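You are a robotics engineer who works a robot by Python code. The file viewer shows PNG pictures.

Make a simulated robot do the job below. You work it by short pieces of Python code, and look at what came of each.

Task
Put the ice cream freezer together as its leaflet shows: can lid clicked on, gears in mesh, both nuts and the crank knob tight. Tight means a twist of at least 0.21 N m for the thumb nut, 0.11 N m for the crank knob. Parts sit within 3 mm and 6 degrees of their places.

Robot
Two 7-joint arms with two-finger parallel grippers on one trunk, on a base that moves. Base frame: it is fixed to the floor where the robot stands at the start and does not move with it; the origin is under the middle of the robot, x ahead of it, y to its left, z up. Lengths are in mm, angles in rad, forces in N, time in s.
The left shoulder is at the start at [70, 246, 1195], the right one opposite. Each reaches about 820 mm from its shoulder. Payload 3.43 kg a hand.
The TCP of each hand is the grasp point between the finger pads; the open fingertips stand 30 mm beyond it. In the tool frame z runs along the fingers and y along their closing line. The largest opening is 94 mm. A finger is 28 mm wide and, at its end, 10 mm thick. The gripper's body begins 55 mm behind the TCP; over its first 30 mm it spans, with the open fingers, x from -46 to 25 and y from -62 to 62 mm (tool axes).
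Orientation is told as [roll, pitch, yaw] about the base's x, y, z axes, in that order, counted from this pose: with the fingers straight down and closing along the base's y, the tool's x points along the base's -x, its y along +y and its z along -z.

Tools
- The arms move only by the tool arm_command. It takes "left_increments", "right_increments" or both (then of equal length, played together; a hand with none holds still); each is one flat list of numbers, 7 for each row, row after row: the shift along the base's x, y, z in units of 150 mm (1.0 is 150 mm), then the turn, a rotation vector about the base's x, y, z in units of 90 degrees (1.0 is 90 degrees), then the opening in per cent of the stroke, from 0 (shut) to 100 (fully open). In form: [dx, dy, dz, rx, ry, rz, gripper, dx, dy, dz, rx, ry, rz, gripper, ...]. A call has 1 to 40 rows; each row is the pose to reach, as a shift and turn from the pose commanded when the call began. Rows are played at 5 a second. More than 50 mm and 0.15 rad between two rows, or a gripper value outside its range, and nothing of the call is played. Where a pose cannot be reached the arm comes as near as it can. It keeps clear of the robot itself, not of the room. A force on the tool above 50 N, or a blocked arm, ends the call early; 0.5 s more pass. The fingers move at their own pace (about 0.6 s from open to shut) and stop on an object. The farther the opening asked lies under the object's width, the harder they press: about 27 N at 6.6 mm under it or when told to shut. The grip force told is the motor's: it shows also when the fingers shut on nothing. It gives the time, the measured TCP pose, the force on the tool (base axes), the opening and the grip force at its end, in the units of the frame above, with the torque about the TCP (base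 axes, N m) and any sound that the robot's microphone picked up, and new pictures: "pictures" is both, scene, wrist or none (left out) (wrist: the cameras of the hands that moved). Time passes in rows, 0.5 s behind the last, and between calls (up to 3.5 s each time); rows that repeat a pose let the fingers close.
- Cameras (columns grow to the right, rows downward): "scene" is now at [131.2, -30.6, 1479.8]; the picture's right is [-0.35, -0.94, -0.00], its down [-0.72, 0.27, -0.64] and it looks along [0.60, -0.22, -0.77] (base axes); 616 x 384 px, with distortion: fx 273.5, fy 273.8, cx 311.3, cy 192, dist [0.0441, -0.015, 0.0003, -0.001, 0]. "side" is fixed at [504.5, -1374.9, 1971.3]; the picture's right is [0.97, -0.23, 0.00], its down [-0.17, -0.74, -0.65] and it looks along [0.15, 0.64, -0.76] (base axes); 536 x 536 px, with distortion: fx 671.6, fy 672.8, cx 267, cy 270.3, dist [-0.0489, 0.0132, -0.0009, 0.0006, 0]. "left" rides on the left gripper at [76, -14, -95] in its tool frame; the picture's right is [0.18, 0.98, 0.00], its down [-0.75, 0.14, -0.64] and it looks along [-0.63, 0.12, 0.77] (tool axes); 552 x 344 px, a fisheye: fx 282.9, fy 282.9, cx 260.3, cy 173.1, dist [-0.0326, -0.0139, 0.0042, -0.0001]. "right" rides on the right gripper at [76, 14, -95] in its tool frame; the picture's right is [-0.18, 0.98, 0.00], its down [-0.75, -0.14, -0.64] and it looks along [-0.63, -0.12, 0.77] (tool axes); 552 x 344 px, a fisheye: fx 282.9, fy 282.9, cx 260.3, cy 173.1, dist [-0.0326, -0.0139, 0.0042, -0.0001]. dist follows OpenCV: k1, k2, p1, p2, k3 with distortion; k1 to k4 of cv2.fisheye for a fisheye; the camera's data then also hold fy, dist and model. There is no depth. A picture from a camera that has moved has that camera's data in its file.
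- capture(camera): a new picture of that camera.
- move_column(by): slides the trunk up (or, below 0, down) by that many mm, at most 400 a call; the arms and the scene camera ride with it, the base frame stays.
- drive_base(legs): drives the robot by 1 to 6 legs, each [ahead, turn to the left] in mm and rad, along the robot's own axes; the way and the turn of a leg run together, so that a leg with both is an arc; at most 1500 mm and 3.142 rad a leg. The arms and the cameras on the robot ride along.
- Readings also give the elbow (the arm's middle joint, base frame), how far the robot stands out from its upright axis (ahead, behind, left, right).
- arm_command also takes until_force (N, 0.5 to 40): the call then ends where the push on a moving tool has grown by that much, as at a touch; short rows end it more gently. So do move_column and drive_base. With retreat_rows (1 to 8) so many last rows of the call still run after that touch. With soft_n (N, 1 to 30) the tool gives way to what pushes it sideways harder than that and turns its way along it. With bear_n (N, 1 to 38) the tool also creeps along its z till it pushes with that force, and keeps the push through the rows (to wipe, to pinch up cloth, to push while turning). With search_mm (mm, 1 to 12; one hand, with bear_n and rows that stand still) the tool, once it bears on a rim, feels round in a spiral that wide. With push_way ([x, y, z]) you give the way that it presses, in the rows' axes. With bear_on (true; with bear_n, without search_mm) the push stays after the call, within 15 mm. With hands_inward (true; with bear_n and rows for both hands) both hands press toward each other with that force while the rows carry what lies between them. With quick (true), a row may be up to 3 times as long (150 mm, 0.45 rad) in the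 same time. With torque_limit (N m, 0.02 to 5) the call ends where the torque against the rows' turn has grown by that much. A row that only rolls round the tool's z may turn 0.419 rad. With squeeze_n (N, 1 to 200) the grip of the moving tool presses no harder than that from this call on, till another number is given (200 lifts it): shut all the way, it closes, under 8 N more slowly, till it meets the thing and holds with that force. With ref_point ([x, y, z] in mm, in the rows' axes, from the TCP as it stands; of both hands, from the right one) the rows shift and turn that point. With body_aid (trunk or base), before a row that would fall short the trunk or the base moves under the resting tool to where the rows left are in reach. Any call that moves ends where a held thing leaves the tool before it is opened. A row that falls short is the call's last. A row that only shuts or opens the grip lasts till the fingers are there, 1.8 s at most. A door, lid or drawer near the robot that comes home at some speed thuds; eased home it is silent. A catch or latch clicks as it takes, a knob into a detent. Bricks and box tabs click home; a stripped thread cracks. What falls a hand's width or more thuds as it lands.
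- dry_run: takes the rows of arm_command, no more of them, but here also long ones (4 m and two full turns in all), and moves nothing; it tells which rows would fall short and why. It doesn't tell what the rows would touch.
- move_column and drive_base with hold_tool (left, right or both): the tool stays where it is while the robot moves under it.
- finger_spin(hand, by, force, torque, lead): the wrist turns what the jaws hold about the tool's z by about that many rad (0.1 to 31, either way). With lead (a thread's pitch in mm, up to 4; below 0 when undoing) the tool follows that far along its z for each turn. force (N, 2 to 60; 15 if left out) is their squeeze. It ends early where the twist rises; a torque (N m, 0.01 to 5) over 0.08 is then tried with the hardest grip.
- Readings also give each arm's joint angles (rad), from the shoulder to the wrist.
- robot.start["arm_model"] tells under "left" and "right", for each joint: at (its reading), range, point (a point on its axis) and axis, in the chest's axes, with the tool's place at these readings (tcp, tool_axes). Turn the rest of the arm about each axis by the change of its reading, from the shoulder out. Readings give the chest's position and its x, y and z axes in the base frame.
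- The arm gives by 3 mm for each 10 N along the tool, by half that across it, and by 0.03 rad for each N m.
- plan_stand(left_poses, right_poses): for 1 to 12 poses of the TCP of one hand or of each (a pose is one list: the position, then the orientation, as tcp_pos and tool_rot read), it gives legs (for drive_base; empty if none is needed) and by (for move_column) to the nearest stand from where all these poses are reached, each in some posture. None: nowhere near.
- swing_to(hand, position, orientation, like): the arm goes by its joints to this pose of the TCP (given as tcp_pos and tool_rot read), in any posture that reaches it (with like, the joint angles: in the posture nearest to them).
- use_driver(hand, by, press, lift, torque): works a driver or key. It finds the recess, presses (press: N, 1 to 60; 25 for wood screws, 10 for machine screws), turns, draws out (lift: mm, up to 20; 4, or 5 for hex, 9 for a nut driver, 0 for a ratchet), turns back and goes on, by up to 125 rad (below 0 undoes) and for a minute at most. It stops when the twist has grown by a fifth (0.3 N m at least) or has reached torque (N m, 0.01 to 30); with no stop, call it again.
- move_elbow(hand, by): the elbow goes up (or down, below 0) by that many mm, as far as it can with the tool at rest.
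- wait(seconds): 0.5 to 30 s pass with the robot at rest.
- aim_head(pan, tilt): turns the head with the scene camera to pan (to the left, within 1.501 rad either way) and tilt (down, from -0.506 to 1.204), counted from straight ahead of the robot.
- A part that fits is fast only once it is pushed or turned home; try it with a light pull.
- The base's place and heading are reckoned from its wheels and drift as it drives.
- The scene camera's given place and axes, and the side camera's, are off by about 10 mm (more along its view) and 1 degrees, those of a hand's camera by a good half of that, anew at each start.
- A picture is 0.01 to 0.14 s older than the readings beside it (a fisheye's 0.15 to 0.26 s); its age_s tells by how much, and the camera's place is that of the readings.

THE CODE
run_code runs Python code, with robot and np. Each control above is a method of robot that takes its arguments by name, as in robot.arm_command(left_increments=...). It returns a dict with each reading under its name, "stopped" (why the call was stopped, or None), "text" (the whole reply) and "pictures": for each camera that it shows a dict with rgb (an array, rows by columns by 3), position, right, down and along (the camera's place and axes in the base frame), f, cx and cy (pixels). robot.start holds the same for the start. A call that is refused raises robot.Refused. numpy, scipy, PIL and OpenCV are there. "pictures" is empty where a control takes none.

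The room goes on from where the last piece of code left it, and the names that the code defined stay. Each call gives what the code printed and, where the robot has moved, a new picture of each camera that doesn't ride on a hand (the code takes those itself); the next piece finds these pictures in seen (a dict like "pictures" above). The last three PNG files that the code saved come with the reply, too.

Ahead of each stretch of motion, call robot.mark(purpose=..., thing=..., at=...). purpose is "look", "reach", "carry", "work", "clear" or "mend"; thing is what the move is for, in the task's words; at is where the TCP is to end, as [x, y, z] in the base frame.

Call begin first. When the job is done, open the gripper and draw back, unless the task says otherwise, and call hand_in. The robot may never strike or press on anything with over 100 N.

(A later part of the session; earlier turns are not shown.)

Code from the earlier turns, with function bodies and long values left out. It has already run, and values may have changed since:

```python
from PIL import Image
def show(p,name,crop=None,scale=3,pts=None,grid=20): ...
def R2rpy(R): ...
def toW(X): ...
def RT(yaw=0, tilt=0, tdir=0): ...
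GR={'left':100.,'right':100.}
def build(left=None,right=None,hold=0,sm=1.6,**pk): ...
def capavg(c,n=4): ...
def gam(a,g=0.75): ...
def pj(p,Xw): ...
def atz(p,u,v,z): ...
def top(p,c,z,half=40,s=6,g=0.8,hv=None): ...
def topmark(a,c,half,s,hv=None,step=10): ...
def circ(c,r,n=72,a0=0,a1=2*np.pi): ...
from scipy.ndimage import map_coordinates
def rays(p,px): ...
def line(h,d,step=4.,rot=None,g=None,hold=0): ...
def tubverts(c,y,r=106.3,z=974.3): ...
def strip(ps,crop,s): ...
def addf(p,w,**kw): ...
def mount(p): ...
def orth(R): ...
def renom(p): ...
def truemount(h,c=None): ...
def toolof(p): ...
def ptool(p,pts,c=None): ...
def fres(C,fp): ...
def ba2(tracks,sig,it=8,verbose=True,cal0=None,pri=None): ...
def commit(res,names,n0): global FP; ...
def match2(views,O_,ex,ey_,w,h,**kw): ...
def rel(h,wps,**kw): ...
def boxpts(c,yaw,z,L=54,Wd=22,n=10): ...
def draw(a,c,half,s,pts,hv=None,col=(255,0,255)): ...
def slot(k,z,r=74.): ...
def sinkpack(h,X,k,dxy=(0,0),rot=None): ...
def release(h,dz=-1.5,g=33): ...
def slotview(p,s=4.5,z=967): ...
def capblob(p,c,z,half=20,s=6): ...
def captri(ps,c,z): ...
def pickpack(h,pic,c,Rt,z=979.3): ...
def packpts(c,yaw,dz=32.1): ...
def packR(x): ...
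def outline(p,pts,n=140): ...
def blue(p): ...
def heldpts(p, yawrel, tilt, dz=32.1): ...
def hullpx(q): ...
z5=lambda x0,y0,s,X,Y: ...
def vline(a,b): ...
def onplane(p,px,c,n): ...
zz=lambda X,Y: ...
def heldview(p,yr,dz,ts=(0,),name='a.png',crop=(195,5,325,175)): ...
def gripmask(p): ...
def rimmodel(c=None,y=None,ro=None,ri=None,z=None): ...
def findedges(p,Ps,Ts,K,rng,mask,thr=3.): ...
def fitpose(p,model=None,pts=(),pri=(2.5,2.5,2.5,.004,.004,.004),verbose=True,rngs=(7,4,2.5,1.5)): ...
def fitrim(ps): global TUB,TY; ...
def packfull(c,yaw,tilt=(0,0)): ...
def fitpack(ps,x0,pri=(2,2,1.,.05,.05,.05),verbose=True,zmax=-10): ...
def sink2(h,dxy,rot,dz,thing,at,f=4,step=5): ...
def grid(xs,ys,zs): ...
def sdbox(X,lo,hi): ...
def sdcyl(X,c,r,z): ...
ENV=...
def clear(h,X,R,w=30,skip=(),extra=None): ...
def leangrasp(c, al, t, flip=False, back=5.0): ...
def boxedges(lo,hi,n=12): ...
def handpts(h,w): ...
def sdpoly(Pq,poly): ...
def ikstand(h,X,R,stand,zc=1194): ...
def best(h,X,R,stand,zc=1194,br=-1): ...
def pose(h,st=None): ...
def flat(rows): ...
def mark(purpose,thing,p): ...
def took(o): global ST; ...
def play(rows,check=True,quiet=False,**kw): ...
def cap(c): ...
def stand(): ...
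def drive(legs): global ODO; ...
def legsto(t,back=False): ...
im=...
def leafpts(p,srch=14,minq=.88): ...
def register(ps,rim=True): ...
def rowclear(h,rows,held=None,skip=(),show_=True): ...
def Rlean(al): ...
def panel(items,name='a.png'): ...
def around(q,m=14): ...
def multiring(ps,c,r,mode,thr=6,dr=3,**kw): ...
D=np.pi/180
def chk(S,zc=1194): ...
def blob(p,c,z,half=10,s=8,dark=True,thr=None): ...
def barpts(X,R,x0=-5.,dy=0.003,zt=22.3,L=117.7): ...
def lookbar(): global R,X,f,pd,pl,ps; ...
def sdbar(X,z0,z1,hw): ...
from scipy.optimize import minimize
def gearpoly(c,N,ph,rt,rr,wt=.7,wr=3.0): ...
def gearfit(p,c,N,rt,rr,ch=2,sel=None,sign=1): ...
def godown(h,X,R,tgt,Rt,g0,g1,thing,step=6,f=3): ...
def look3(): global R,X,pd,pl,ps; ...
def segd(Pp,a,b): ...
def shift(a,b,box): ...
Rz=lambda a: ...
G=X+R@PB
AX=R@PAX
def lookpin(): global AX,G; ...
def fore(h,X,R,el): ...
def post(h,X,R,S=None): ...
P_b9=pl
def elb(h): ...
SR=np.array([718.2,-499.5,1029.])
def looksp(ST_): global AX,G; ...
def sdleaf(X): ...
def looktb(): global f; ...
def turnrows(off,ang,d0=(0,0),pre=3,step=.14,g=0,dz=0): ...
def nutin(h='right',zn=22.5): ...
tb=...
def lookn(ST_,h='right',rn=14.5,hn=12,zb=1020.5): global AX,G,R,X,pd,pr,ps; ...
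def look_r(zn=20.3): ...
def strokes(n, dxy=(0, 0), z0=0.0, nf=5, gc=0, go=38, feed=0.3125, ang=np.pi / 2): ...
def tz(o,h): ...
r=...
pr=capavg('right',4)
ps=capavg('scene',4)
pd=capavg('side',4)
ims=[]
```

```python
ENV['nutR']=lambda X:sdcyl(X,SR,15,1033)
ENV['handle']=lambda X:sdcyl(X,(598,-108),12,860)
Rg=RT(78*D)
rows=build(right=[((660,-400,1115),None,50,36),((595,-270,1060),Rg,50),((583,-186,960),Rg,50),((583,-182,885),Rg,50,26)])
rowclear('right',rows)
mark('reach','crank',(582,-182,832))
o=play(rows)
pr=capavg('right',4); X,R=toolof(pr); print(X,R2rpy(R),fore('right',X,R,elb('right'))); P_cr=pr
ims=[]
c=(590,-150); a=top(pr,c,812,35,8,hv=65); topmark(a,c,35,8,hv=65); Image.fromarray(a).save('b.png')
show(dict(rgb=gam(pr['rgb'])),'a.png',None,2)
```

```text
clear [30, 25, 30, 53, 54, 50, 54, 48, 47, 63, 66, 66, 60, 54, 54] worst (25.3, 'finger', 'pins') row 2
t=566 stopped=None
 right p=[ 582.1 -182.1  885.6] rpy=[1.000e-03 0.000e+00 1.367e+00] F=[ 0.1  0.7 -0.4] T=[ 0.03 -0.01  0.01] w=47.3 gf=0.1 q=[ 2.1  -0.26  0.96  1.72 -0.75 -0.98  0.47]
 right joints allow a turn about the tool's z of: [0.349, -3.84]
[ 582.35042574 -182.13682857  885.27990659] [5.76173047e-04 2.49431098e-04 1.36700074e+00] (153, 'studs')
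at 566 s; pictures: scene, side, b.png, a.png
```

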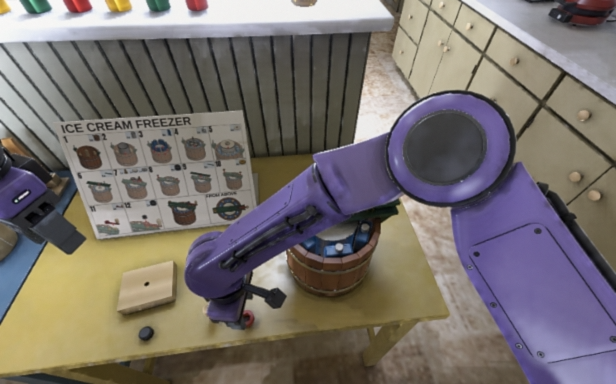

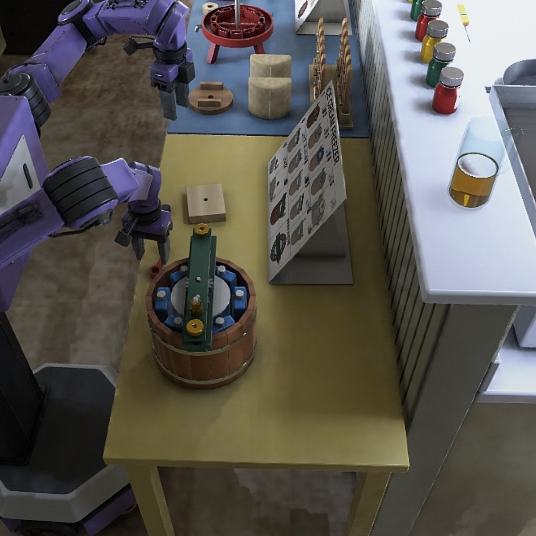

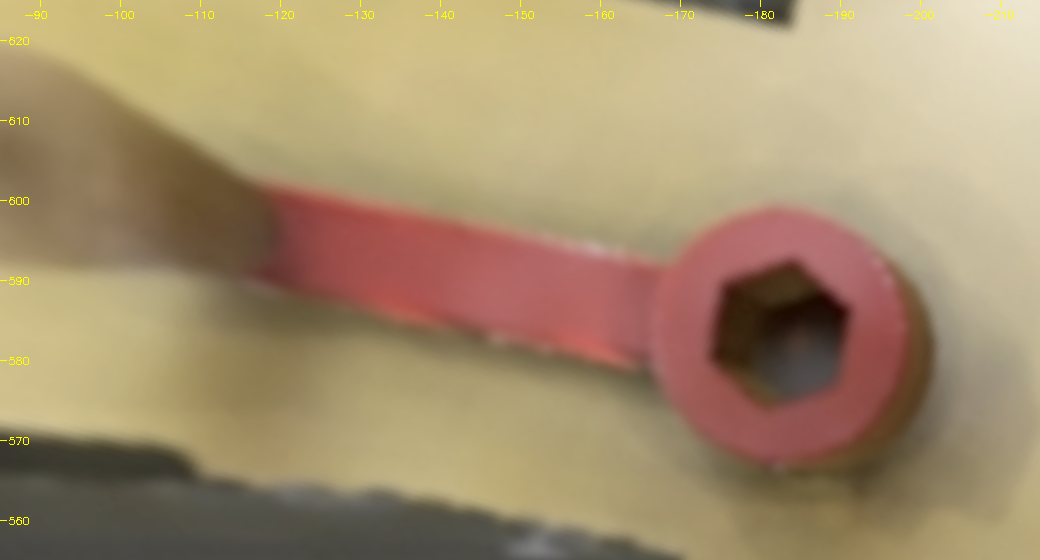

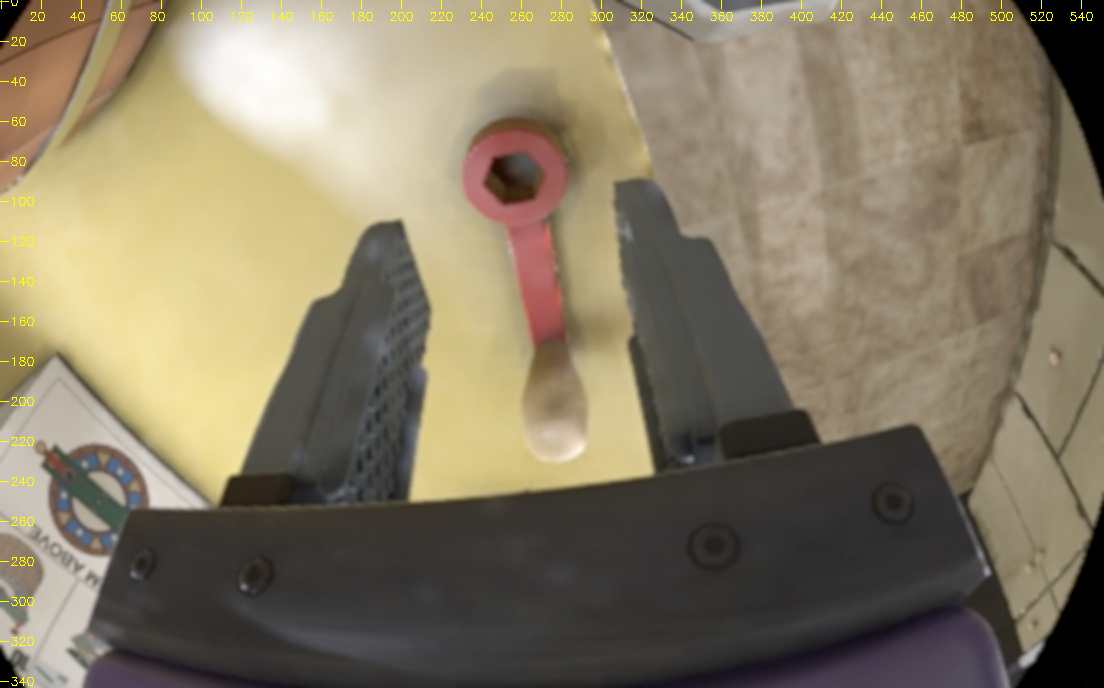

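```python
def hexfit(p,c,af,sign=1,ch=0,a0=None):
    im=p['rgb'][...,ch].astype(float) if not callable(ch) else ch(p['rgb'].astype(float))
    def ed(x):
        a=x[2]+np.arange(6)*np.pi/3; n=np.c_[np.cos(a),np.sin(a),0*a]; t=np.c_[-np.sin(a),np.cos(a),0*a]
        Pp=np.vstack([np.r_[x[:2],c[2]]+n*x[3]/2+t*s*x[3]*.289 for s in np.linspace(-.8,.8,7)]); return Pp,np.vstack([n]*7)
    def sc(x):
        Pp,n=ed(x); f=lambda Q:map_coordinates(im,pj(p,Q)[:,::-1].T,order=3,mode='nearest')
        return -sign*np.tanh((f(Pp+n*.5)-f(Pp-n*.5))/60).mean()
    st=min(([c[0]+a,c[1]+b,ph,af] for ph in np.arange(6)/6*np.pi/3 for a in (-1,0,1) for b in (-1,0,1)),key=sc)
    s=minimize(sc,st,method='Nelder-Mead',options=dict(initial_simplex=np.vstack([st,st+np.diag([.5,.5,.05,.5])]),xatol=2e-3,fatol=1e-4)); x=s.x
    print('hex',x[:2].round(2),'flat normal deg',np.degrees(x[2]%(np.pi/3)).round(1),'AF',x[3].round(2),'score',round(-s.fun,2)); return x
x=hexfit(pr,(583.3,-182.6,812),16.5)
yaw=np.radians(79.5)
o=godown('right',X,R,(x[0],x[1],832),RT(yaw),50,44,'crank')
pr=capavg('right',3); X,R=toolof(pr); x=hexfit(pr,(x[0],x[1],812),16.5)
e=R.T@(np.r_[x[:2],812]-X); print('before closing',e.round(2))
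d=R@np.array([0,e[1],0])
o=play({'right':np.array([[d[0],d[1],0,0,0,0,44]]+[[d[0],d[1],0,0,0,0,0]]*3,float)},check=False)
pr=capavg('right',4); X,R=toolof(pr); P_cr2=pr; x=hexfit(pr,(x[0],x[1],812),16.5); print((R.T@(np.r_[x[:2],812]-X)).round(2),X,R2rpy(R))
ims=[]
for z in (812,800):
    a=top(pr,x,z,24,11); topmark(a,x,24,11,step=5); draw(a,x,24,11,circ((x[0],x[1],z),16,36)); ims.append(a)
Image.fromarray(np.hstack(ims)).save('b.png')
show(dict(rgb=gam(pr['rgb'])),'a.png',(160,60,370,260),4)
```

```text
hex [ 583.22 -182.37] flat normal deg 18.8 AF 16.65 score 0.62
move [  0.9  -0.2 -53.3] [ 0.    -0.001  0.021]
t=569 stopped=None
 right p=[ 583.8 -181.3  832.3] rpy=[1.000e-03 4.000e-03 1.382e+00] F=[-0.4 -0.1  0.4] T=[-0.01  0.03 -0.03] w=41.3 gf=0.0 q=[ 1.88 -0.26  0.94  1.65 -0.96 -1.02  0.55]
 right joints allow a turn about the tool's z of: [0.873, -3.84]
hex [ 581.87 -181.03] flat normal deg 18.6 AF 16.72 score 0.6
before closing [ 0.12  1.73 20.13]
t=570 stopped=None
 right p=[ 582.6 -181.7  832. ] rpy=[0.003 0.004 1.382] F=[-0.2 -0.1  0.4] T=[0.   0.   0.02] w=31.5 gf=26.6 q=[ 1.89 -0.26  0.94  1.65 -0.96 -1.02  0.56]
 right joints allow a turn about the tool's z of: [0.873, -3.84] | left_mean force: [-0.38, -0.17, 0.34] | right_mean force: [0.22, 0.18, -0.6]
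hex [ 582.68 -181.81] flat normal deg 19.0 AF 16.82 score 0.44
[ 0.14 -0.38 19.78] [ 582.38812844 -181.53570605  831.78044546] [0.00220198 0.00409939 1.38219694]
at 570 s; pictures: scene, side, b.png, a.png
```

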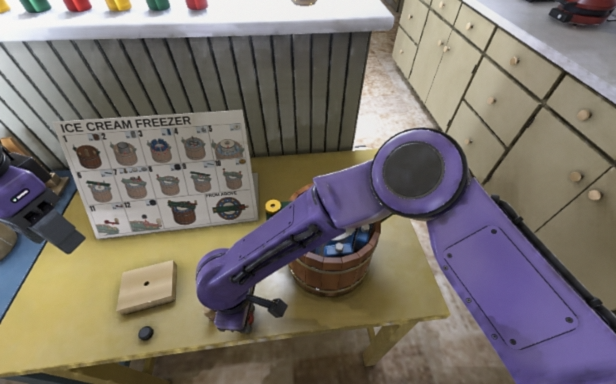

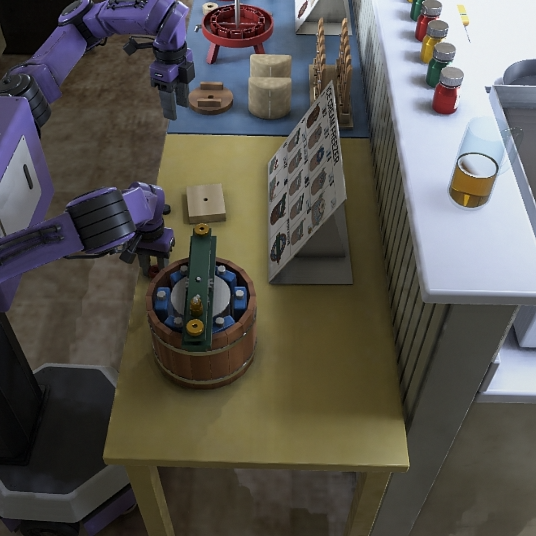

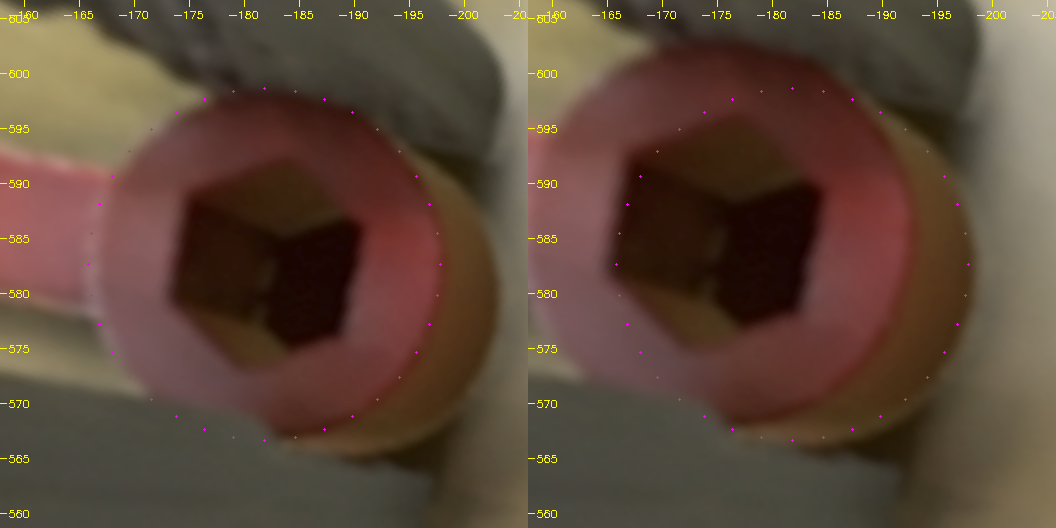

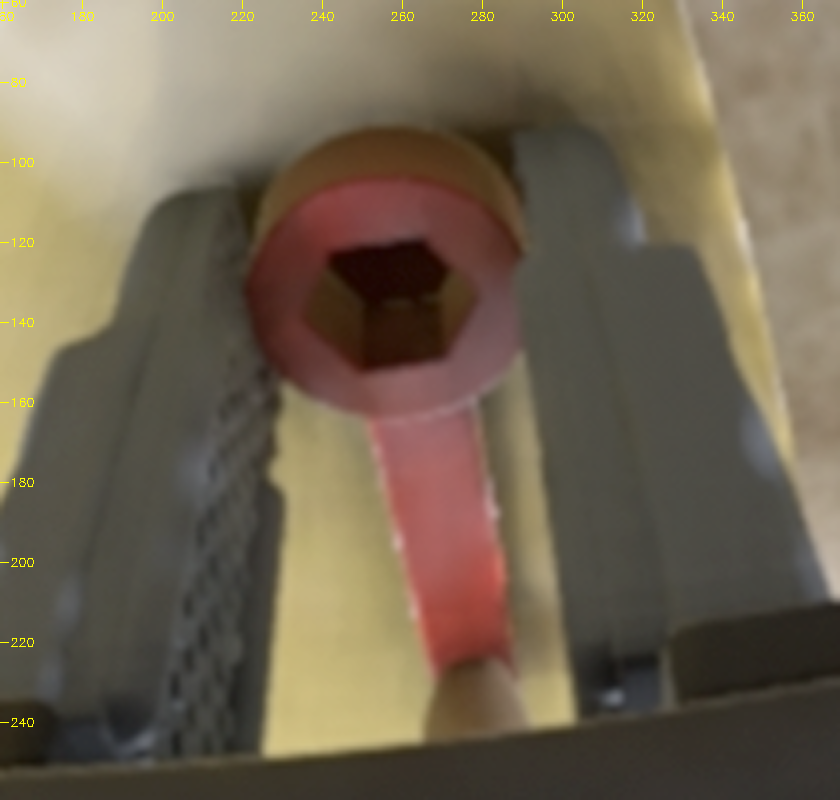

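```python
Rgrasp=R.copy(); CB=np.array([0.8,-0.35,31.8])
Rp=Rz(-160.7*D)@Rgrasp
POST=np.array([718.0,-458.2,1060.])
tg=POST+[1.7,0,8]-Rp@CB; print(tg)
held=np.vstack([circ((0,0,32),16,12),[[x,0,z] for x in np.arange(-20,-90,-10) for z in (30,)],circ((-75,0,-25),11,8)])
rows=build(right=[(X+[0,0,45],None,0,22),((585,-190,960),None,0),((600,-240,1085),RT(45*D),0),((660,-360,1122),RT(-25*D),0),(tg+[0,6,20],Rp,0,30),(tg,Rp,0,9)],
           left=[((630,30,1020),RT(-15*D),45,20),((605,27,925),RT(0),44,16),((578,26,880),RT(0),44,12)])
rowclear('right',rows,held=held,skip=(('finger','table'),('held','table'),'handle')); rowclear('left',rows)
play(rows,check='only');
```

```text
[ 720.11432504 -459.07879716 1099.79714689]
clear [71, 71, 67, 64, 64, 70, 77, 74, 76, 63, 45, 37, 40, 49, 60, 64, 65, 66, 49, 38, 32, 31, 30, 28, 26, 20, 12, 10] worst (9.9, 'finger', 'pins') row 27
clear [254, 248, 237, 226, 214, 204, 193, 182, 172, 162, 154, 146, 138, 131, 124, 118, 112, 106, 102, 94, 87, 80, 74, 67, 61, 55, 51, 50] worst (50.0, 'finger', 'table') row 27
28 every row is in reach
at 570 s; pictures: scene, side
```

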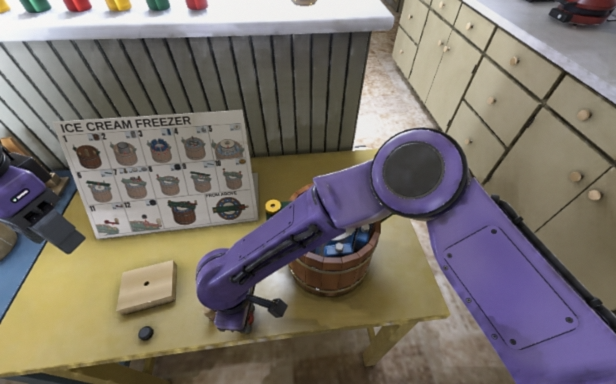

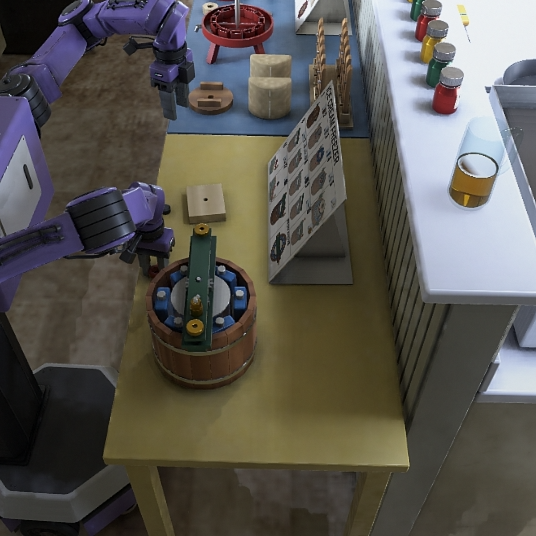

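```python
mark('carry','crank',tg-[0,0,32])
o=play(rows)
def hexpts(c,af,a0): return np.array([np.r_[np.array(c[:2])+af/2*np.array([np.cos(a),np.sin(a)])+s*af*.289*np.array([-np.sin(a),np.cos(a)]),c[2]] for a in a0+np.arange(6)*np.pi/3 for s in (-1,-.5,0,.5)])
def lookc():
    global G,AX,X,R,pr,ps,pd
    pr=capavg('right',4); ps=capavg('scene',3); pd=capavg('side',3)
    fitpose(ps,pts=leafpts(ps),pri=(.7,.7,.7,.001,.001,.001)); fitpose(pr,pri=(1.5,1.5,1.5,.002,.002,.002),rngs=(4,2.5,1.5)); X,R=toolof(pr)
    G=X+R@CB; AX=R@Rgrasp.T@[0,0,1.]; yw=R2rpy(R)[2]-.2*D; print('base',G.round(1),'axis',AX.round(3),'flat',np.degrees(yw).round(1))
    pp=np.vstack([circ(POST,3.5,12),hexpts((*POST[:2],1050),16,-81.7*D),hexpts(G,16.7,yw),hexpts(G+13.4*AX,16.7,yw),circ((*POST[:2],1020.5),11,24),tb+[.5,0,0]])
    it=[]
    for q,hw,s in ((pr,70,5),(pd,25,12),(ps,25,12)):
        c=pj(q,(POST-[0,0,15]+G)/2)[0].round().astype(int); it.append((q,(max(c[0]-hw,0),max(c[1]-hw,0),c[0]+hw,c[1]+hw),s,pj(q,pp)))
    panel(it,'a.png')
lookc()
show(dict(rgb=gam(pr['rgb'])),'b.png',(100,0,420,260),3,pts=pj(pr,np.vstack([rimmodel()[0],tb])))
```

```text
t=576 stopped=None
 left p=[577.3  25.1 881.5] rpy=[-0.001 -0.005 -0.004] F=[-0.  -0.2  0.3] T=[ 0.01 -0.01  0.  ] w=42.0 gf=0.1 q=[ 1.4   1.64  1.4   2.42 -1.36 -1.59  1.31]
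 right p=[ 720.2 -459.8 1099.4] rpy=[-1.000e-03 -1.000e-03 -1.418e+00] F=[-0.2 -0.1 -0.2] T=[ 0.05 -0.02 -0.01] w=31.5 gf=27.4 q=[ 2.79  0.18  0.37  1.81  0.03 -1.27  2.2 ]
 left joints allow a turn about the tool's z of: [4.189, -1.571] | right joints allow a turn about the tool's z of: [1.222, -6.283]
scene 260 n 142 med 0.14 extra [-0.7  0.1  0.4] [ 0.0012  0.0004 -0.0003] 
right 259 n 56 med 0.15 extra [-3.6  0.3 -1.6] [-0.0002  0.0002 -0.0115] tool [ 717.1 -458.7 1100.9] shift [-3.5  0.9  1.4] [ 7.000e-03 -1.000e-03 -1.428e+00]
base [ 716.8 -458.  1069.1] axis [-0.005  0.005  1.   ] flat -82.0
at 576 s; pictures: scene, side, a.png, b.png
```

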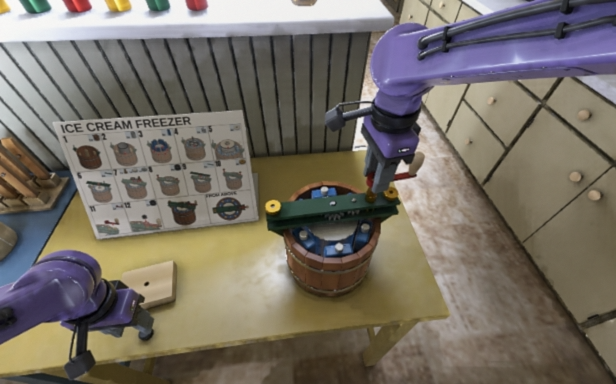

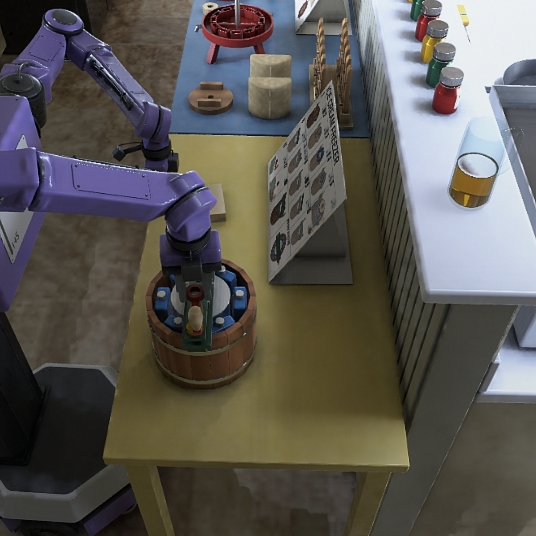

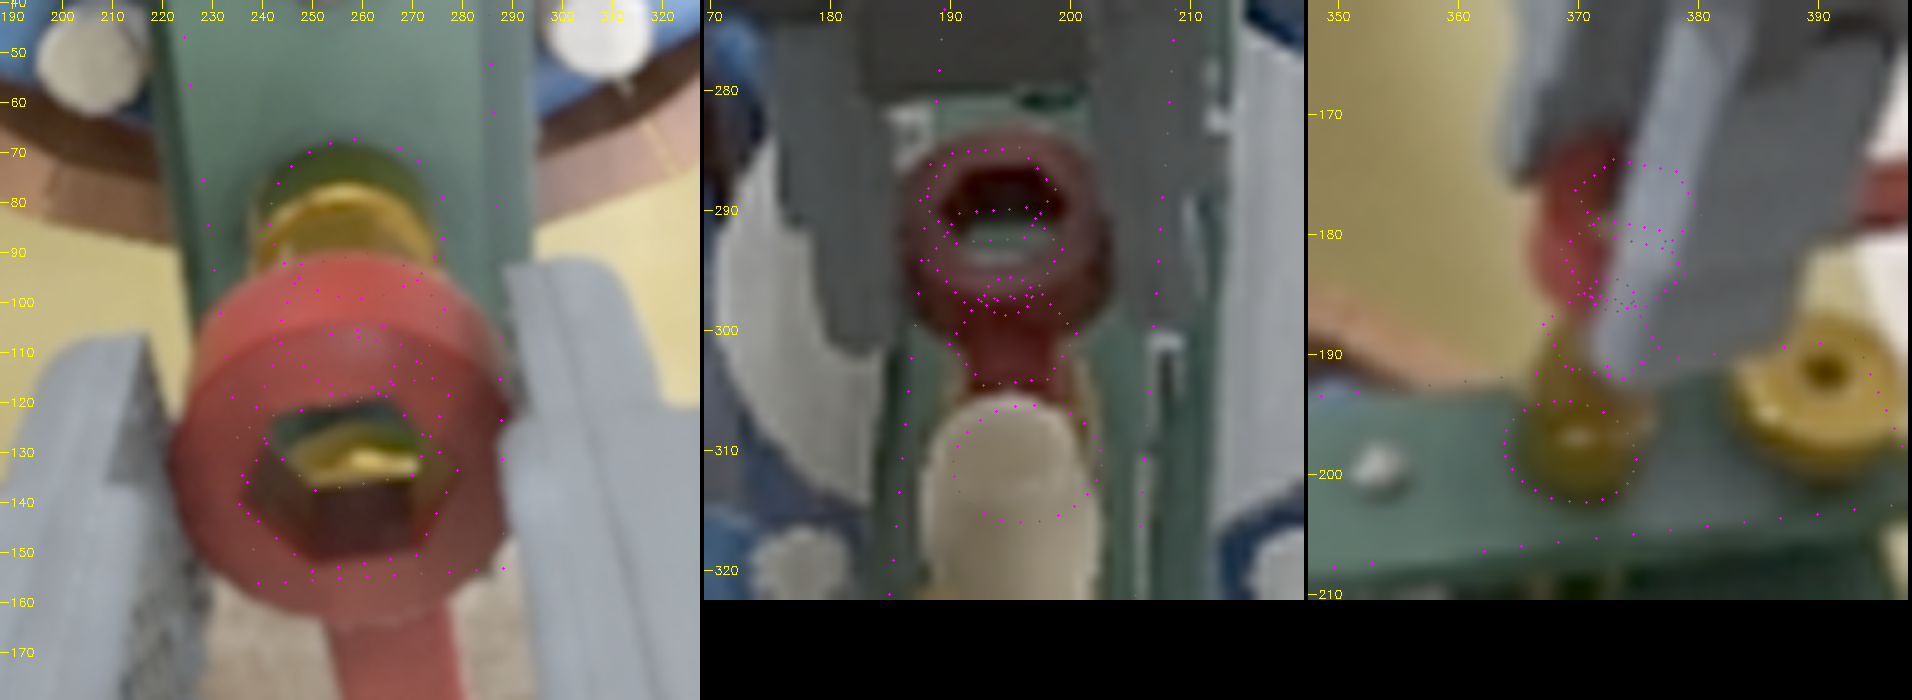

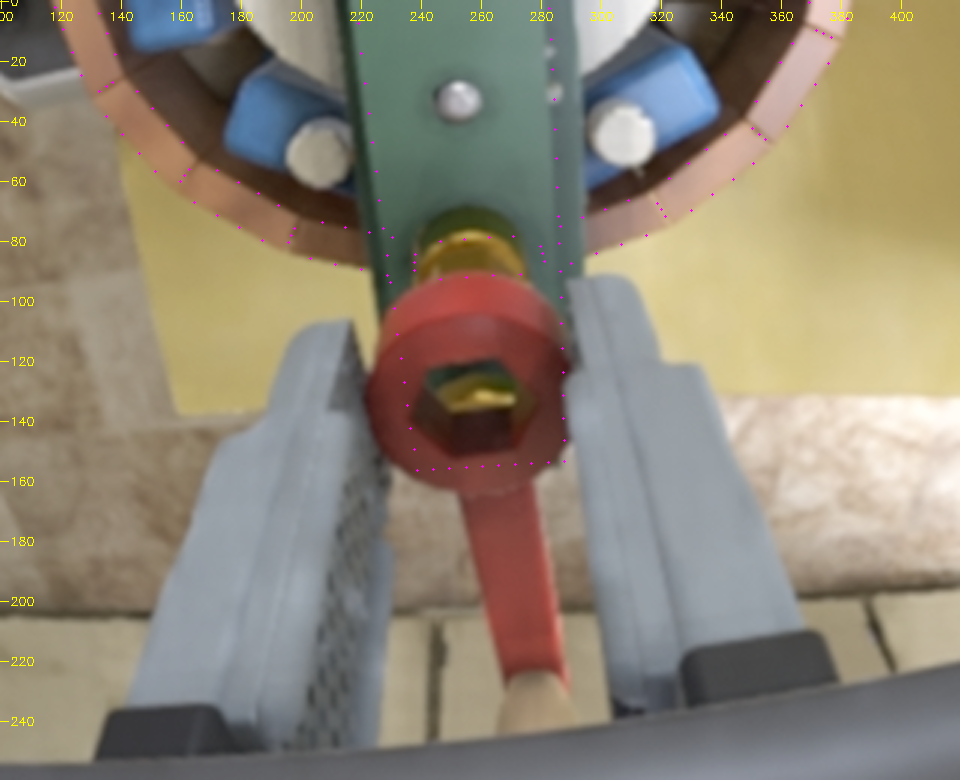

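```python
import inspect
print(pose('right'), pose('left'))
```

```text
(array([ 720.20718961, -459.79562275, 1099.4       ]), array([[-1.52100788e-01,  9.88364635e-01, -8.36264049e-04],
       [ 9.88364483e-01,  1.52099800e-01, -1.14046516e-03],
       [-9.99999833e-04, -9.99999333e-04, -9.99999000e-01]])) (array([577.30956306,  25.07998844, 881.5       ]), array([[-9.99979084e-01,  4.10779089e-03,  4.99583179e-03],
       [ 4.10274172e-03,  9.99991063e-01, -1.02050529e-03],
       [-4.99997917e-03, -9.99987333e-04, -9.99987000e-01]]))
at 576 s; pictures: none, as the robot has not moved
```

```python
lookc(); print(POST, X, GR)
```

```text
scene 263 n 143 med 0.13 extra [-0.7  0.1  0.4] [ 0.0012  0.0004 -0.0003] 
right 262 n 56 med 0.15 extra [-3.6  0.3 -1.6] [-0.0002  0.0002 -0.0119] tool [ 717.  -458.7 1100.9] shift [-3.6  1.   1.4] [ 7.000e-03 -1.000e-03 -1.428e+00]
base [ 716.8 -458.  1069.1] axis [-0.005  0.005  1.   ] flat -82.0
[ 718.  -458.2 1060. ] [ 716.99494531 -458.699322   1100.92557506] {'left': 44.0, 'right': 0.0}
at 576 s; pictures: a.png
```

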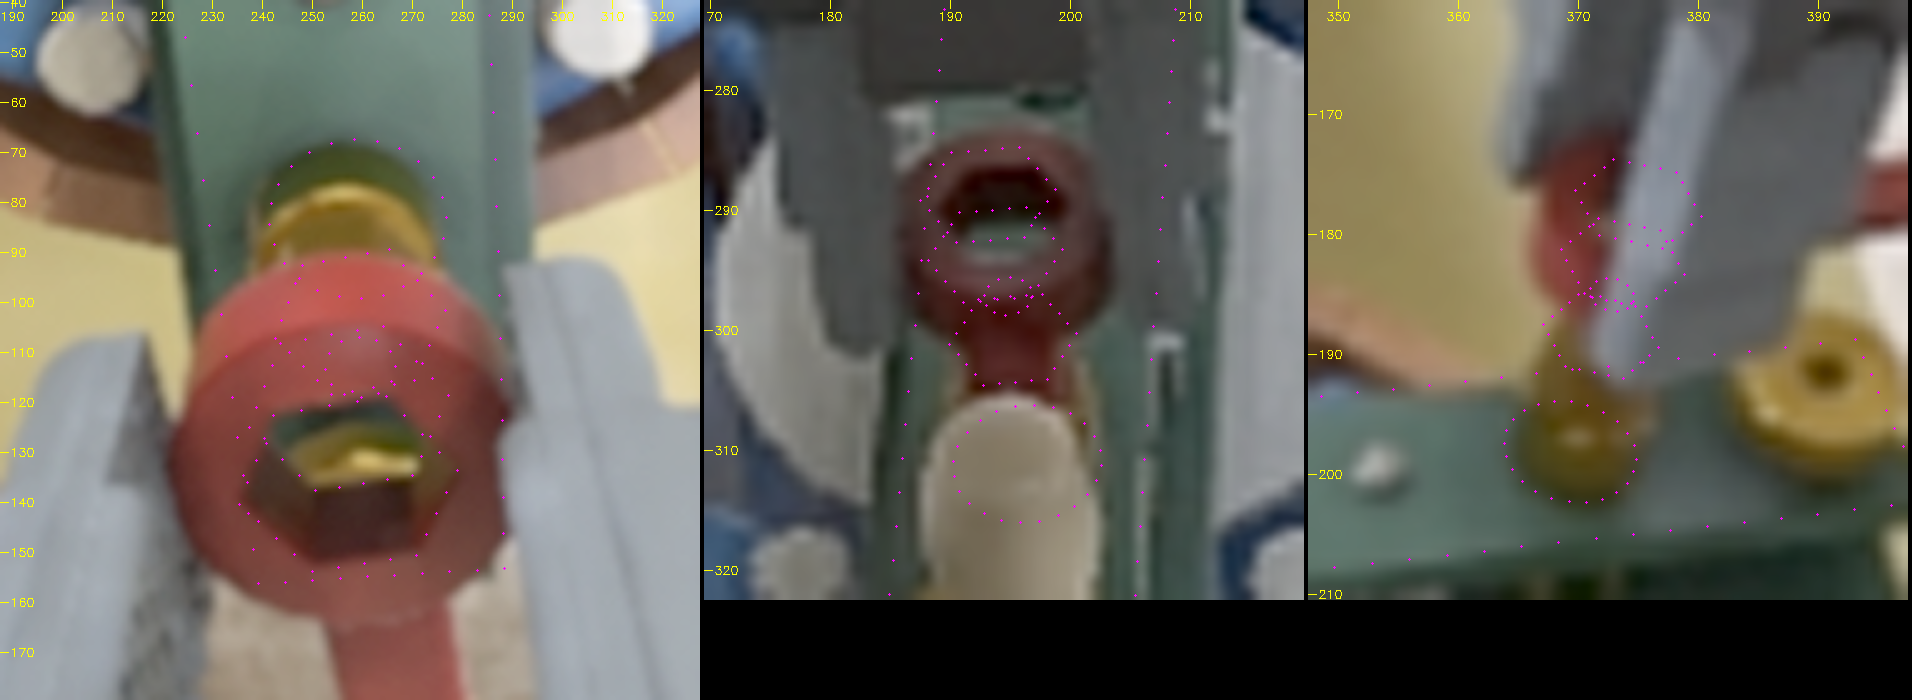

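```python
o=sink2('right',(0.4,-0.1),np.array([0,0,0.003]),-16,'crank',(720.6,-459.9,1066),f=4,step=4)
lookc()
```

```text
t=578 stopped=None
 right p=[ 721.  -458.4 1084.5] rpy=[ 1.000e-03 -1.000e-03 -1.418e+00] F=[ 0.3 -0.5  0.5] T=[ 0.03  0.03 -0.03] w=31.5 gf=26.6 q=[ 2.77  0.17  0.36  1.83  0.01 -1.22  2.19]
 right joints allow a turn about the tool's z of: [1.222, -6.283]
scene 266 n 141 med 0.14 extra [-0.4  0.1  0.7] [ 0.0011  0.0007 -0.0006] 
right 265 n 57 med 0.11 extra [-3.9  0.  -0.4] [-0.0002 -0.0003 -0.0192] tool [ 717.3 -459.  1084.6] shift [-3.8  0.4  0.3] [ 0.013 -0.003 -1.432]
base [ 717.3 -458.2 1052.8] axis [-0.012  0.005  1.   ] flat -82.3
at 578 s; pictures: scene, side, a.png
```

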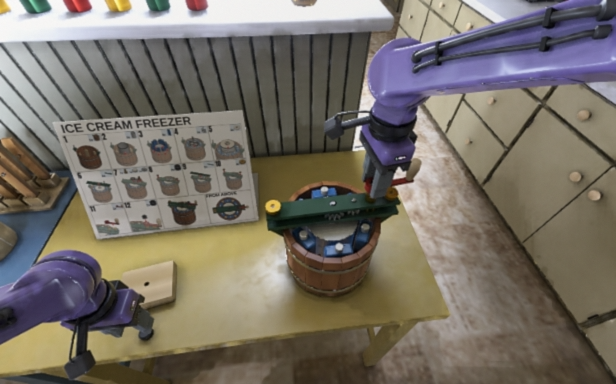

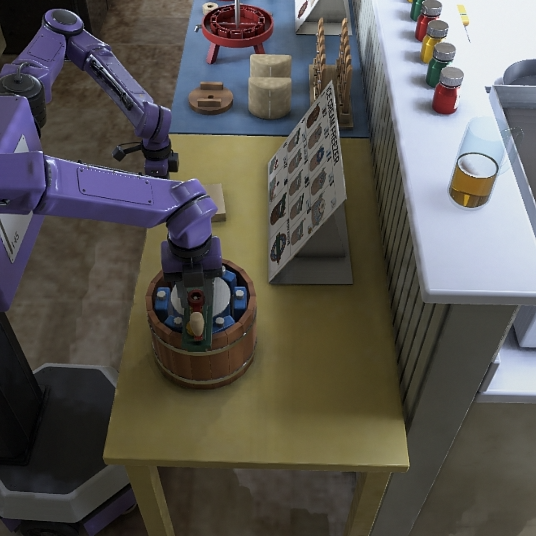

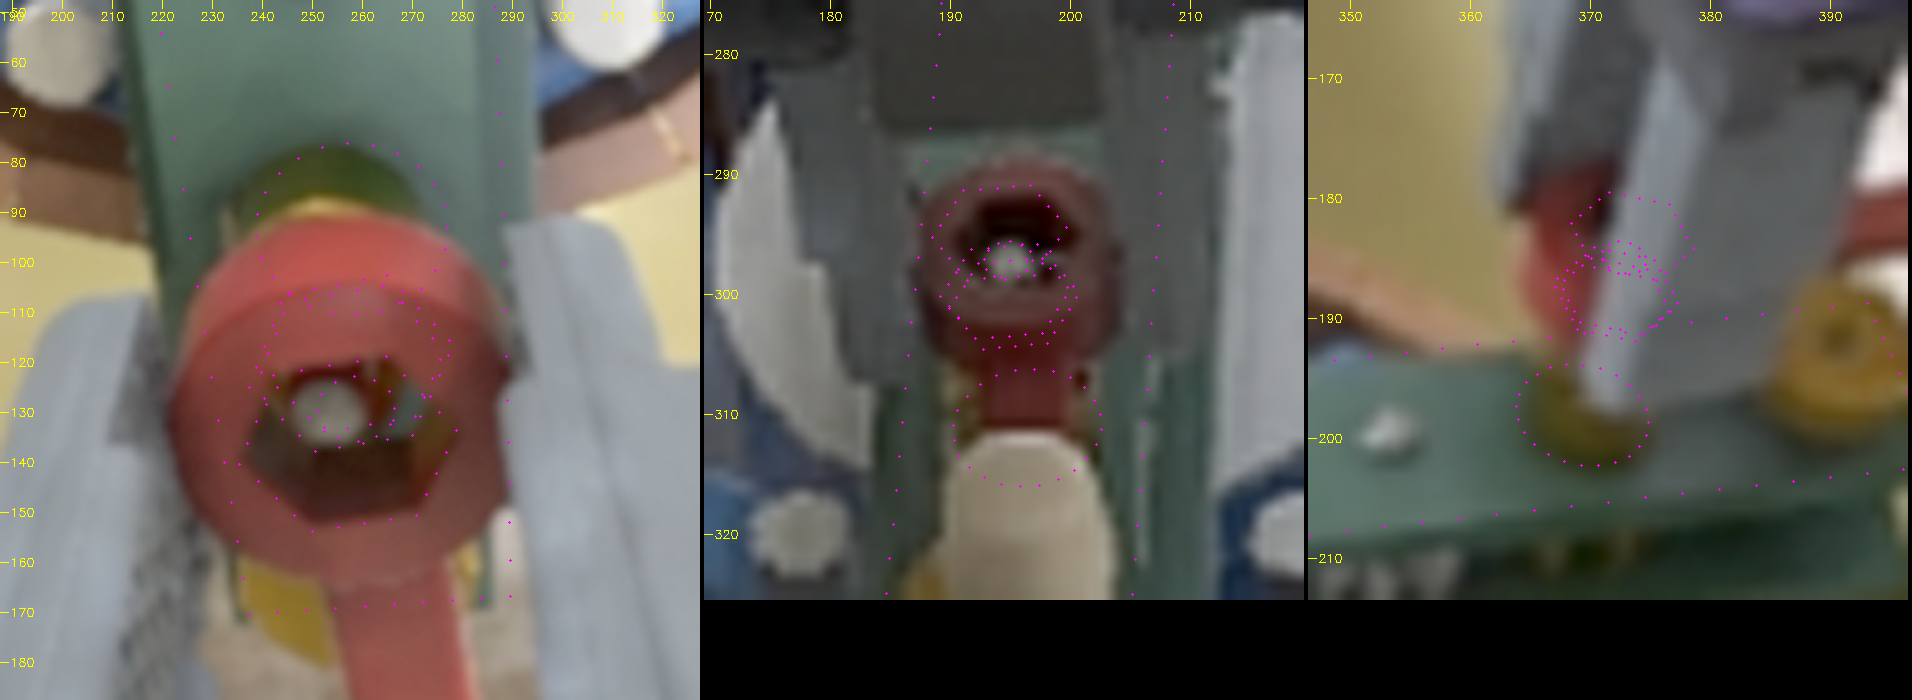

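```python
for px in [(253.5,130.2)]:
    print('post top',atz(pr,px,1060), atz(pr,px,1059))
# hole top hex corners by eye
import PIL.Image as I
c=pr['rgb'][105:165,225:295]
im=I.fromarray(np.clip(255*(c/255.)**.6,0,255).astype(np.uint8)).resize((70*14,60*14),I.BICUBIC); im.save('b.png')
print(pj(pr,hexpts(G+13.4*AX,16.7,R2rpy(R)[2]-.2*D))[::4].round(1)); print(pj(pr,G+13.4*AX),pj(pr,POST))
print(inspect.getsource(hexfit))
```

```text
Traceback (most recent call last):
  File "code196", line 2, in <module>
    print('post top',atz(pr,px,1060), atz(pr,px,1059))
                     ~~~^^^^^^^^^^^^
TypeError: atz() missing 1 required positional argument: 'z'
at 578 s; pictures: none, as the robot has not moved
```

```python
print('post top',atz(pr,253.5,130.2,1060), atz(pr,253.5,130.2,1059))
import PIL.Image as I
c=pr['rgb'][105:165,225:295]
im=I.fromarray(np.clip(255*(c/255.)**.6,0,255).astype(np.uint8)).resize((70*14,60*14),I.BICUBIC); im.save('b.png')
print(pj(pr,hexpts(G+13.4*AX,16.7,R2rpy(R)[2]-.2*D))[::4].round(1)); print(pj(pr,G+13.4*AX),pj(pr,POST))
```

```text
post top [ 715.63013899 -458.52162695 1060.        ] [ 715.59336201 -459.13935831 1059.        ]
[[249.8 153.6]
 [270.8 150.4]
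 [278.8 133.5]
 [264.6 118.7]
 [242.  122.5]
 [235.3 140.4]]
[[256.90065593 136.86660892]] [[258.67696213 129.35941191]]
at 578 s; pictures: b.png
```

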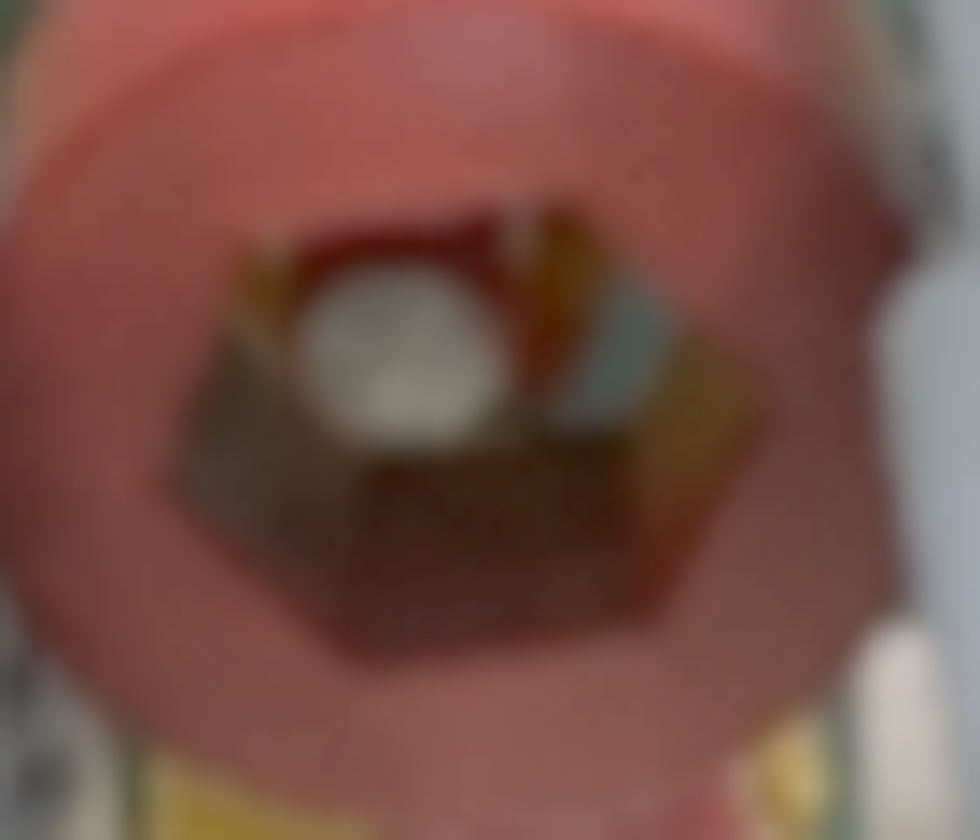

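```python
mark('carry','crank',(719.2,-458.7,1067))
rows=np.array([[-1.8,-.3,-.5,0,0,.003,0],[-1.8,-.3,-1.2,0,0,.003,0]]+[[-1.8,-.3,-z,0,0,.003,0] for z in (3,5,7.5,10,12.5,15,17.5,20)],float)
o=play({'right':rows},until_force=4)
lookc()
```

```text
t=579 stopped=stopped in row 4 (right hand): the force on the tool changed by as much as was asked; the commanded pose now lies on the row's line, as far along as the tool got
 right p=[ 720.7 -460.  1083.6] rpy=[-1.000e-03 -1.000e-03 -1.418e+00] F=[-1.2 -0.5 -0.4] T=[ 0.01  0.02 -0.04] w=31.5 gf=27.1 q=[ 2.78  0.17  0.36  1.83  0.01 -1.22  2.18]
 right joints allow a turn about the tool's z of: [1.222, -6.283] | stopped in row 4 (right hand): the force on the tool changed by as much as was asked; the commanded pose now lies on the row's line, as far along as the tool got
scene 269 n 142 med 0.14 extra [-0.3 -0.   0.5] [ 0.0013  0.0006 -0.0006] 
right 268 n 57 med 0.13 extra [-5.1 -0.4 -0.7] [-0.0003 -0.0002 -0.0178] tool [ 715.9 -459.2 1083.9] shift [-5.   0.9  0.2] [ 0.011 -0.002 -1.431]
base [ 715.8 -458.5 1052.1] axis [-0.01   0.005  1.   ] flat -82.2
at 579 s; pictures: scene, side, a.png
```

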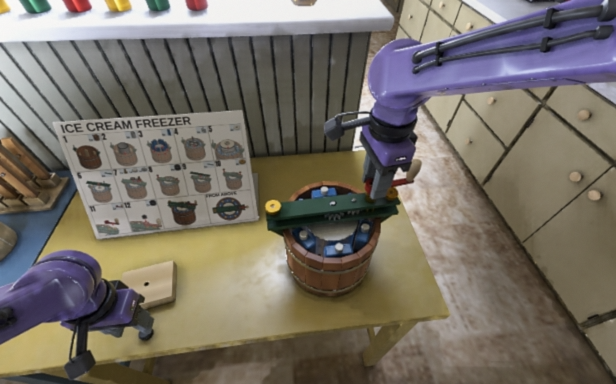

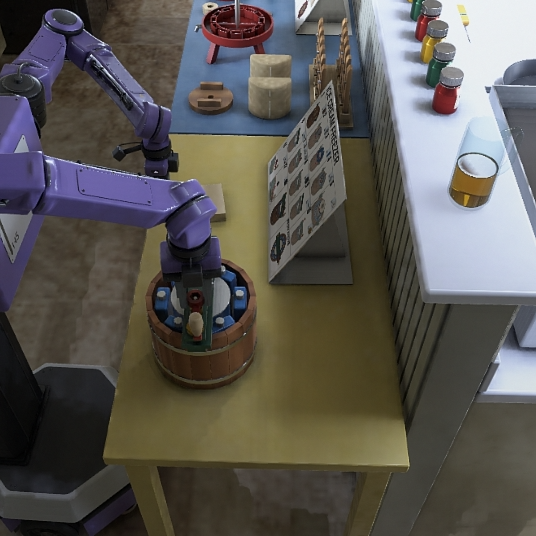

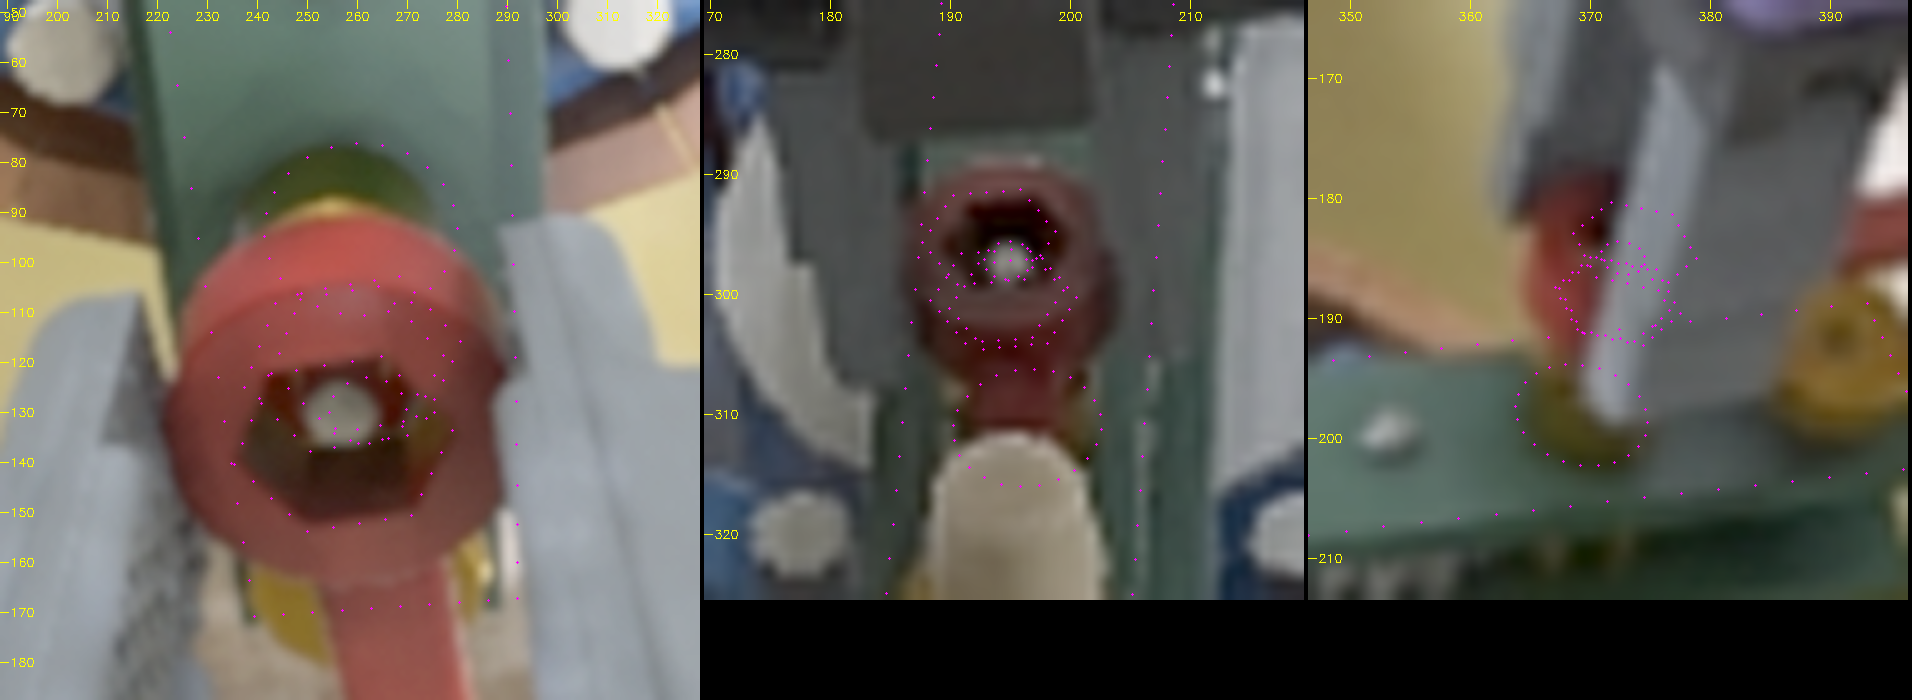

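```python
pr=capavg('right',6); pd=capavg('side',10); ps=capavg('scene',8)
fitpose(ps,pts=leafpts(ps),pri=(.7,.7,.7,.001,.001,.001)); fitpose(pr,pri=(1.5,1.5,1.5,.002,.002,.002),rngs=(4,2.5,1.5)); X,R=toolof(pr)
def zoom(p,box,s,g=.6):
    c=p['rgb'][box[1]:box[3],box[0]:box[2]]
    return I.fromarray(np.clip(255*(c/255.)**g,0,255).astype(np.uint8)).resize(((box[2]-box[0])*s,(box[3]-box[1])*s),I.BICUBIC)
a=zoom(pr,(215,68,300,168),9); b=zoom(pd,(183,284,208,309),36); 
im=I.new('RGB',(a.width+b.width,900)); im.paste(a,(0,0)); im.paste(b,(a.width,0)); im.save('b.png'); print(a.size,b.size)
zoom(ps,(358,172,388,208),25).save('c.png')
```

```text
scene 273 n 142 med 0.14 extra [-0.3 -0.   0.5] [ 0.0013  0.0006 -0.0005] 
right 271 n 57 med 0.12 extra [-5.1 -0.4 -0.7] [-0.0003 -0.0002 -0.0177] tool [ 715.9 -459.2 1083.9] shift [-5.   0.9  0.2] [ 0.011 -0.002 -1.431]
(765, 900) (900, 900)
at 579 s; pictures: b.png, c.png
```

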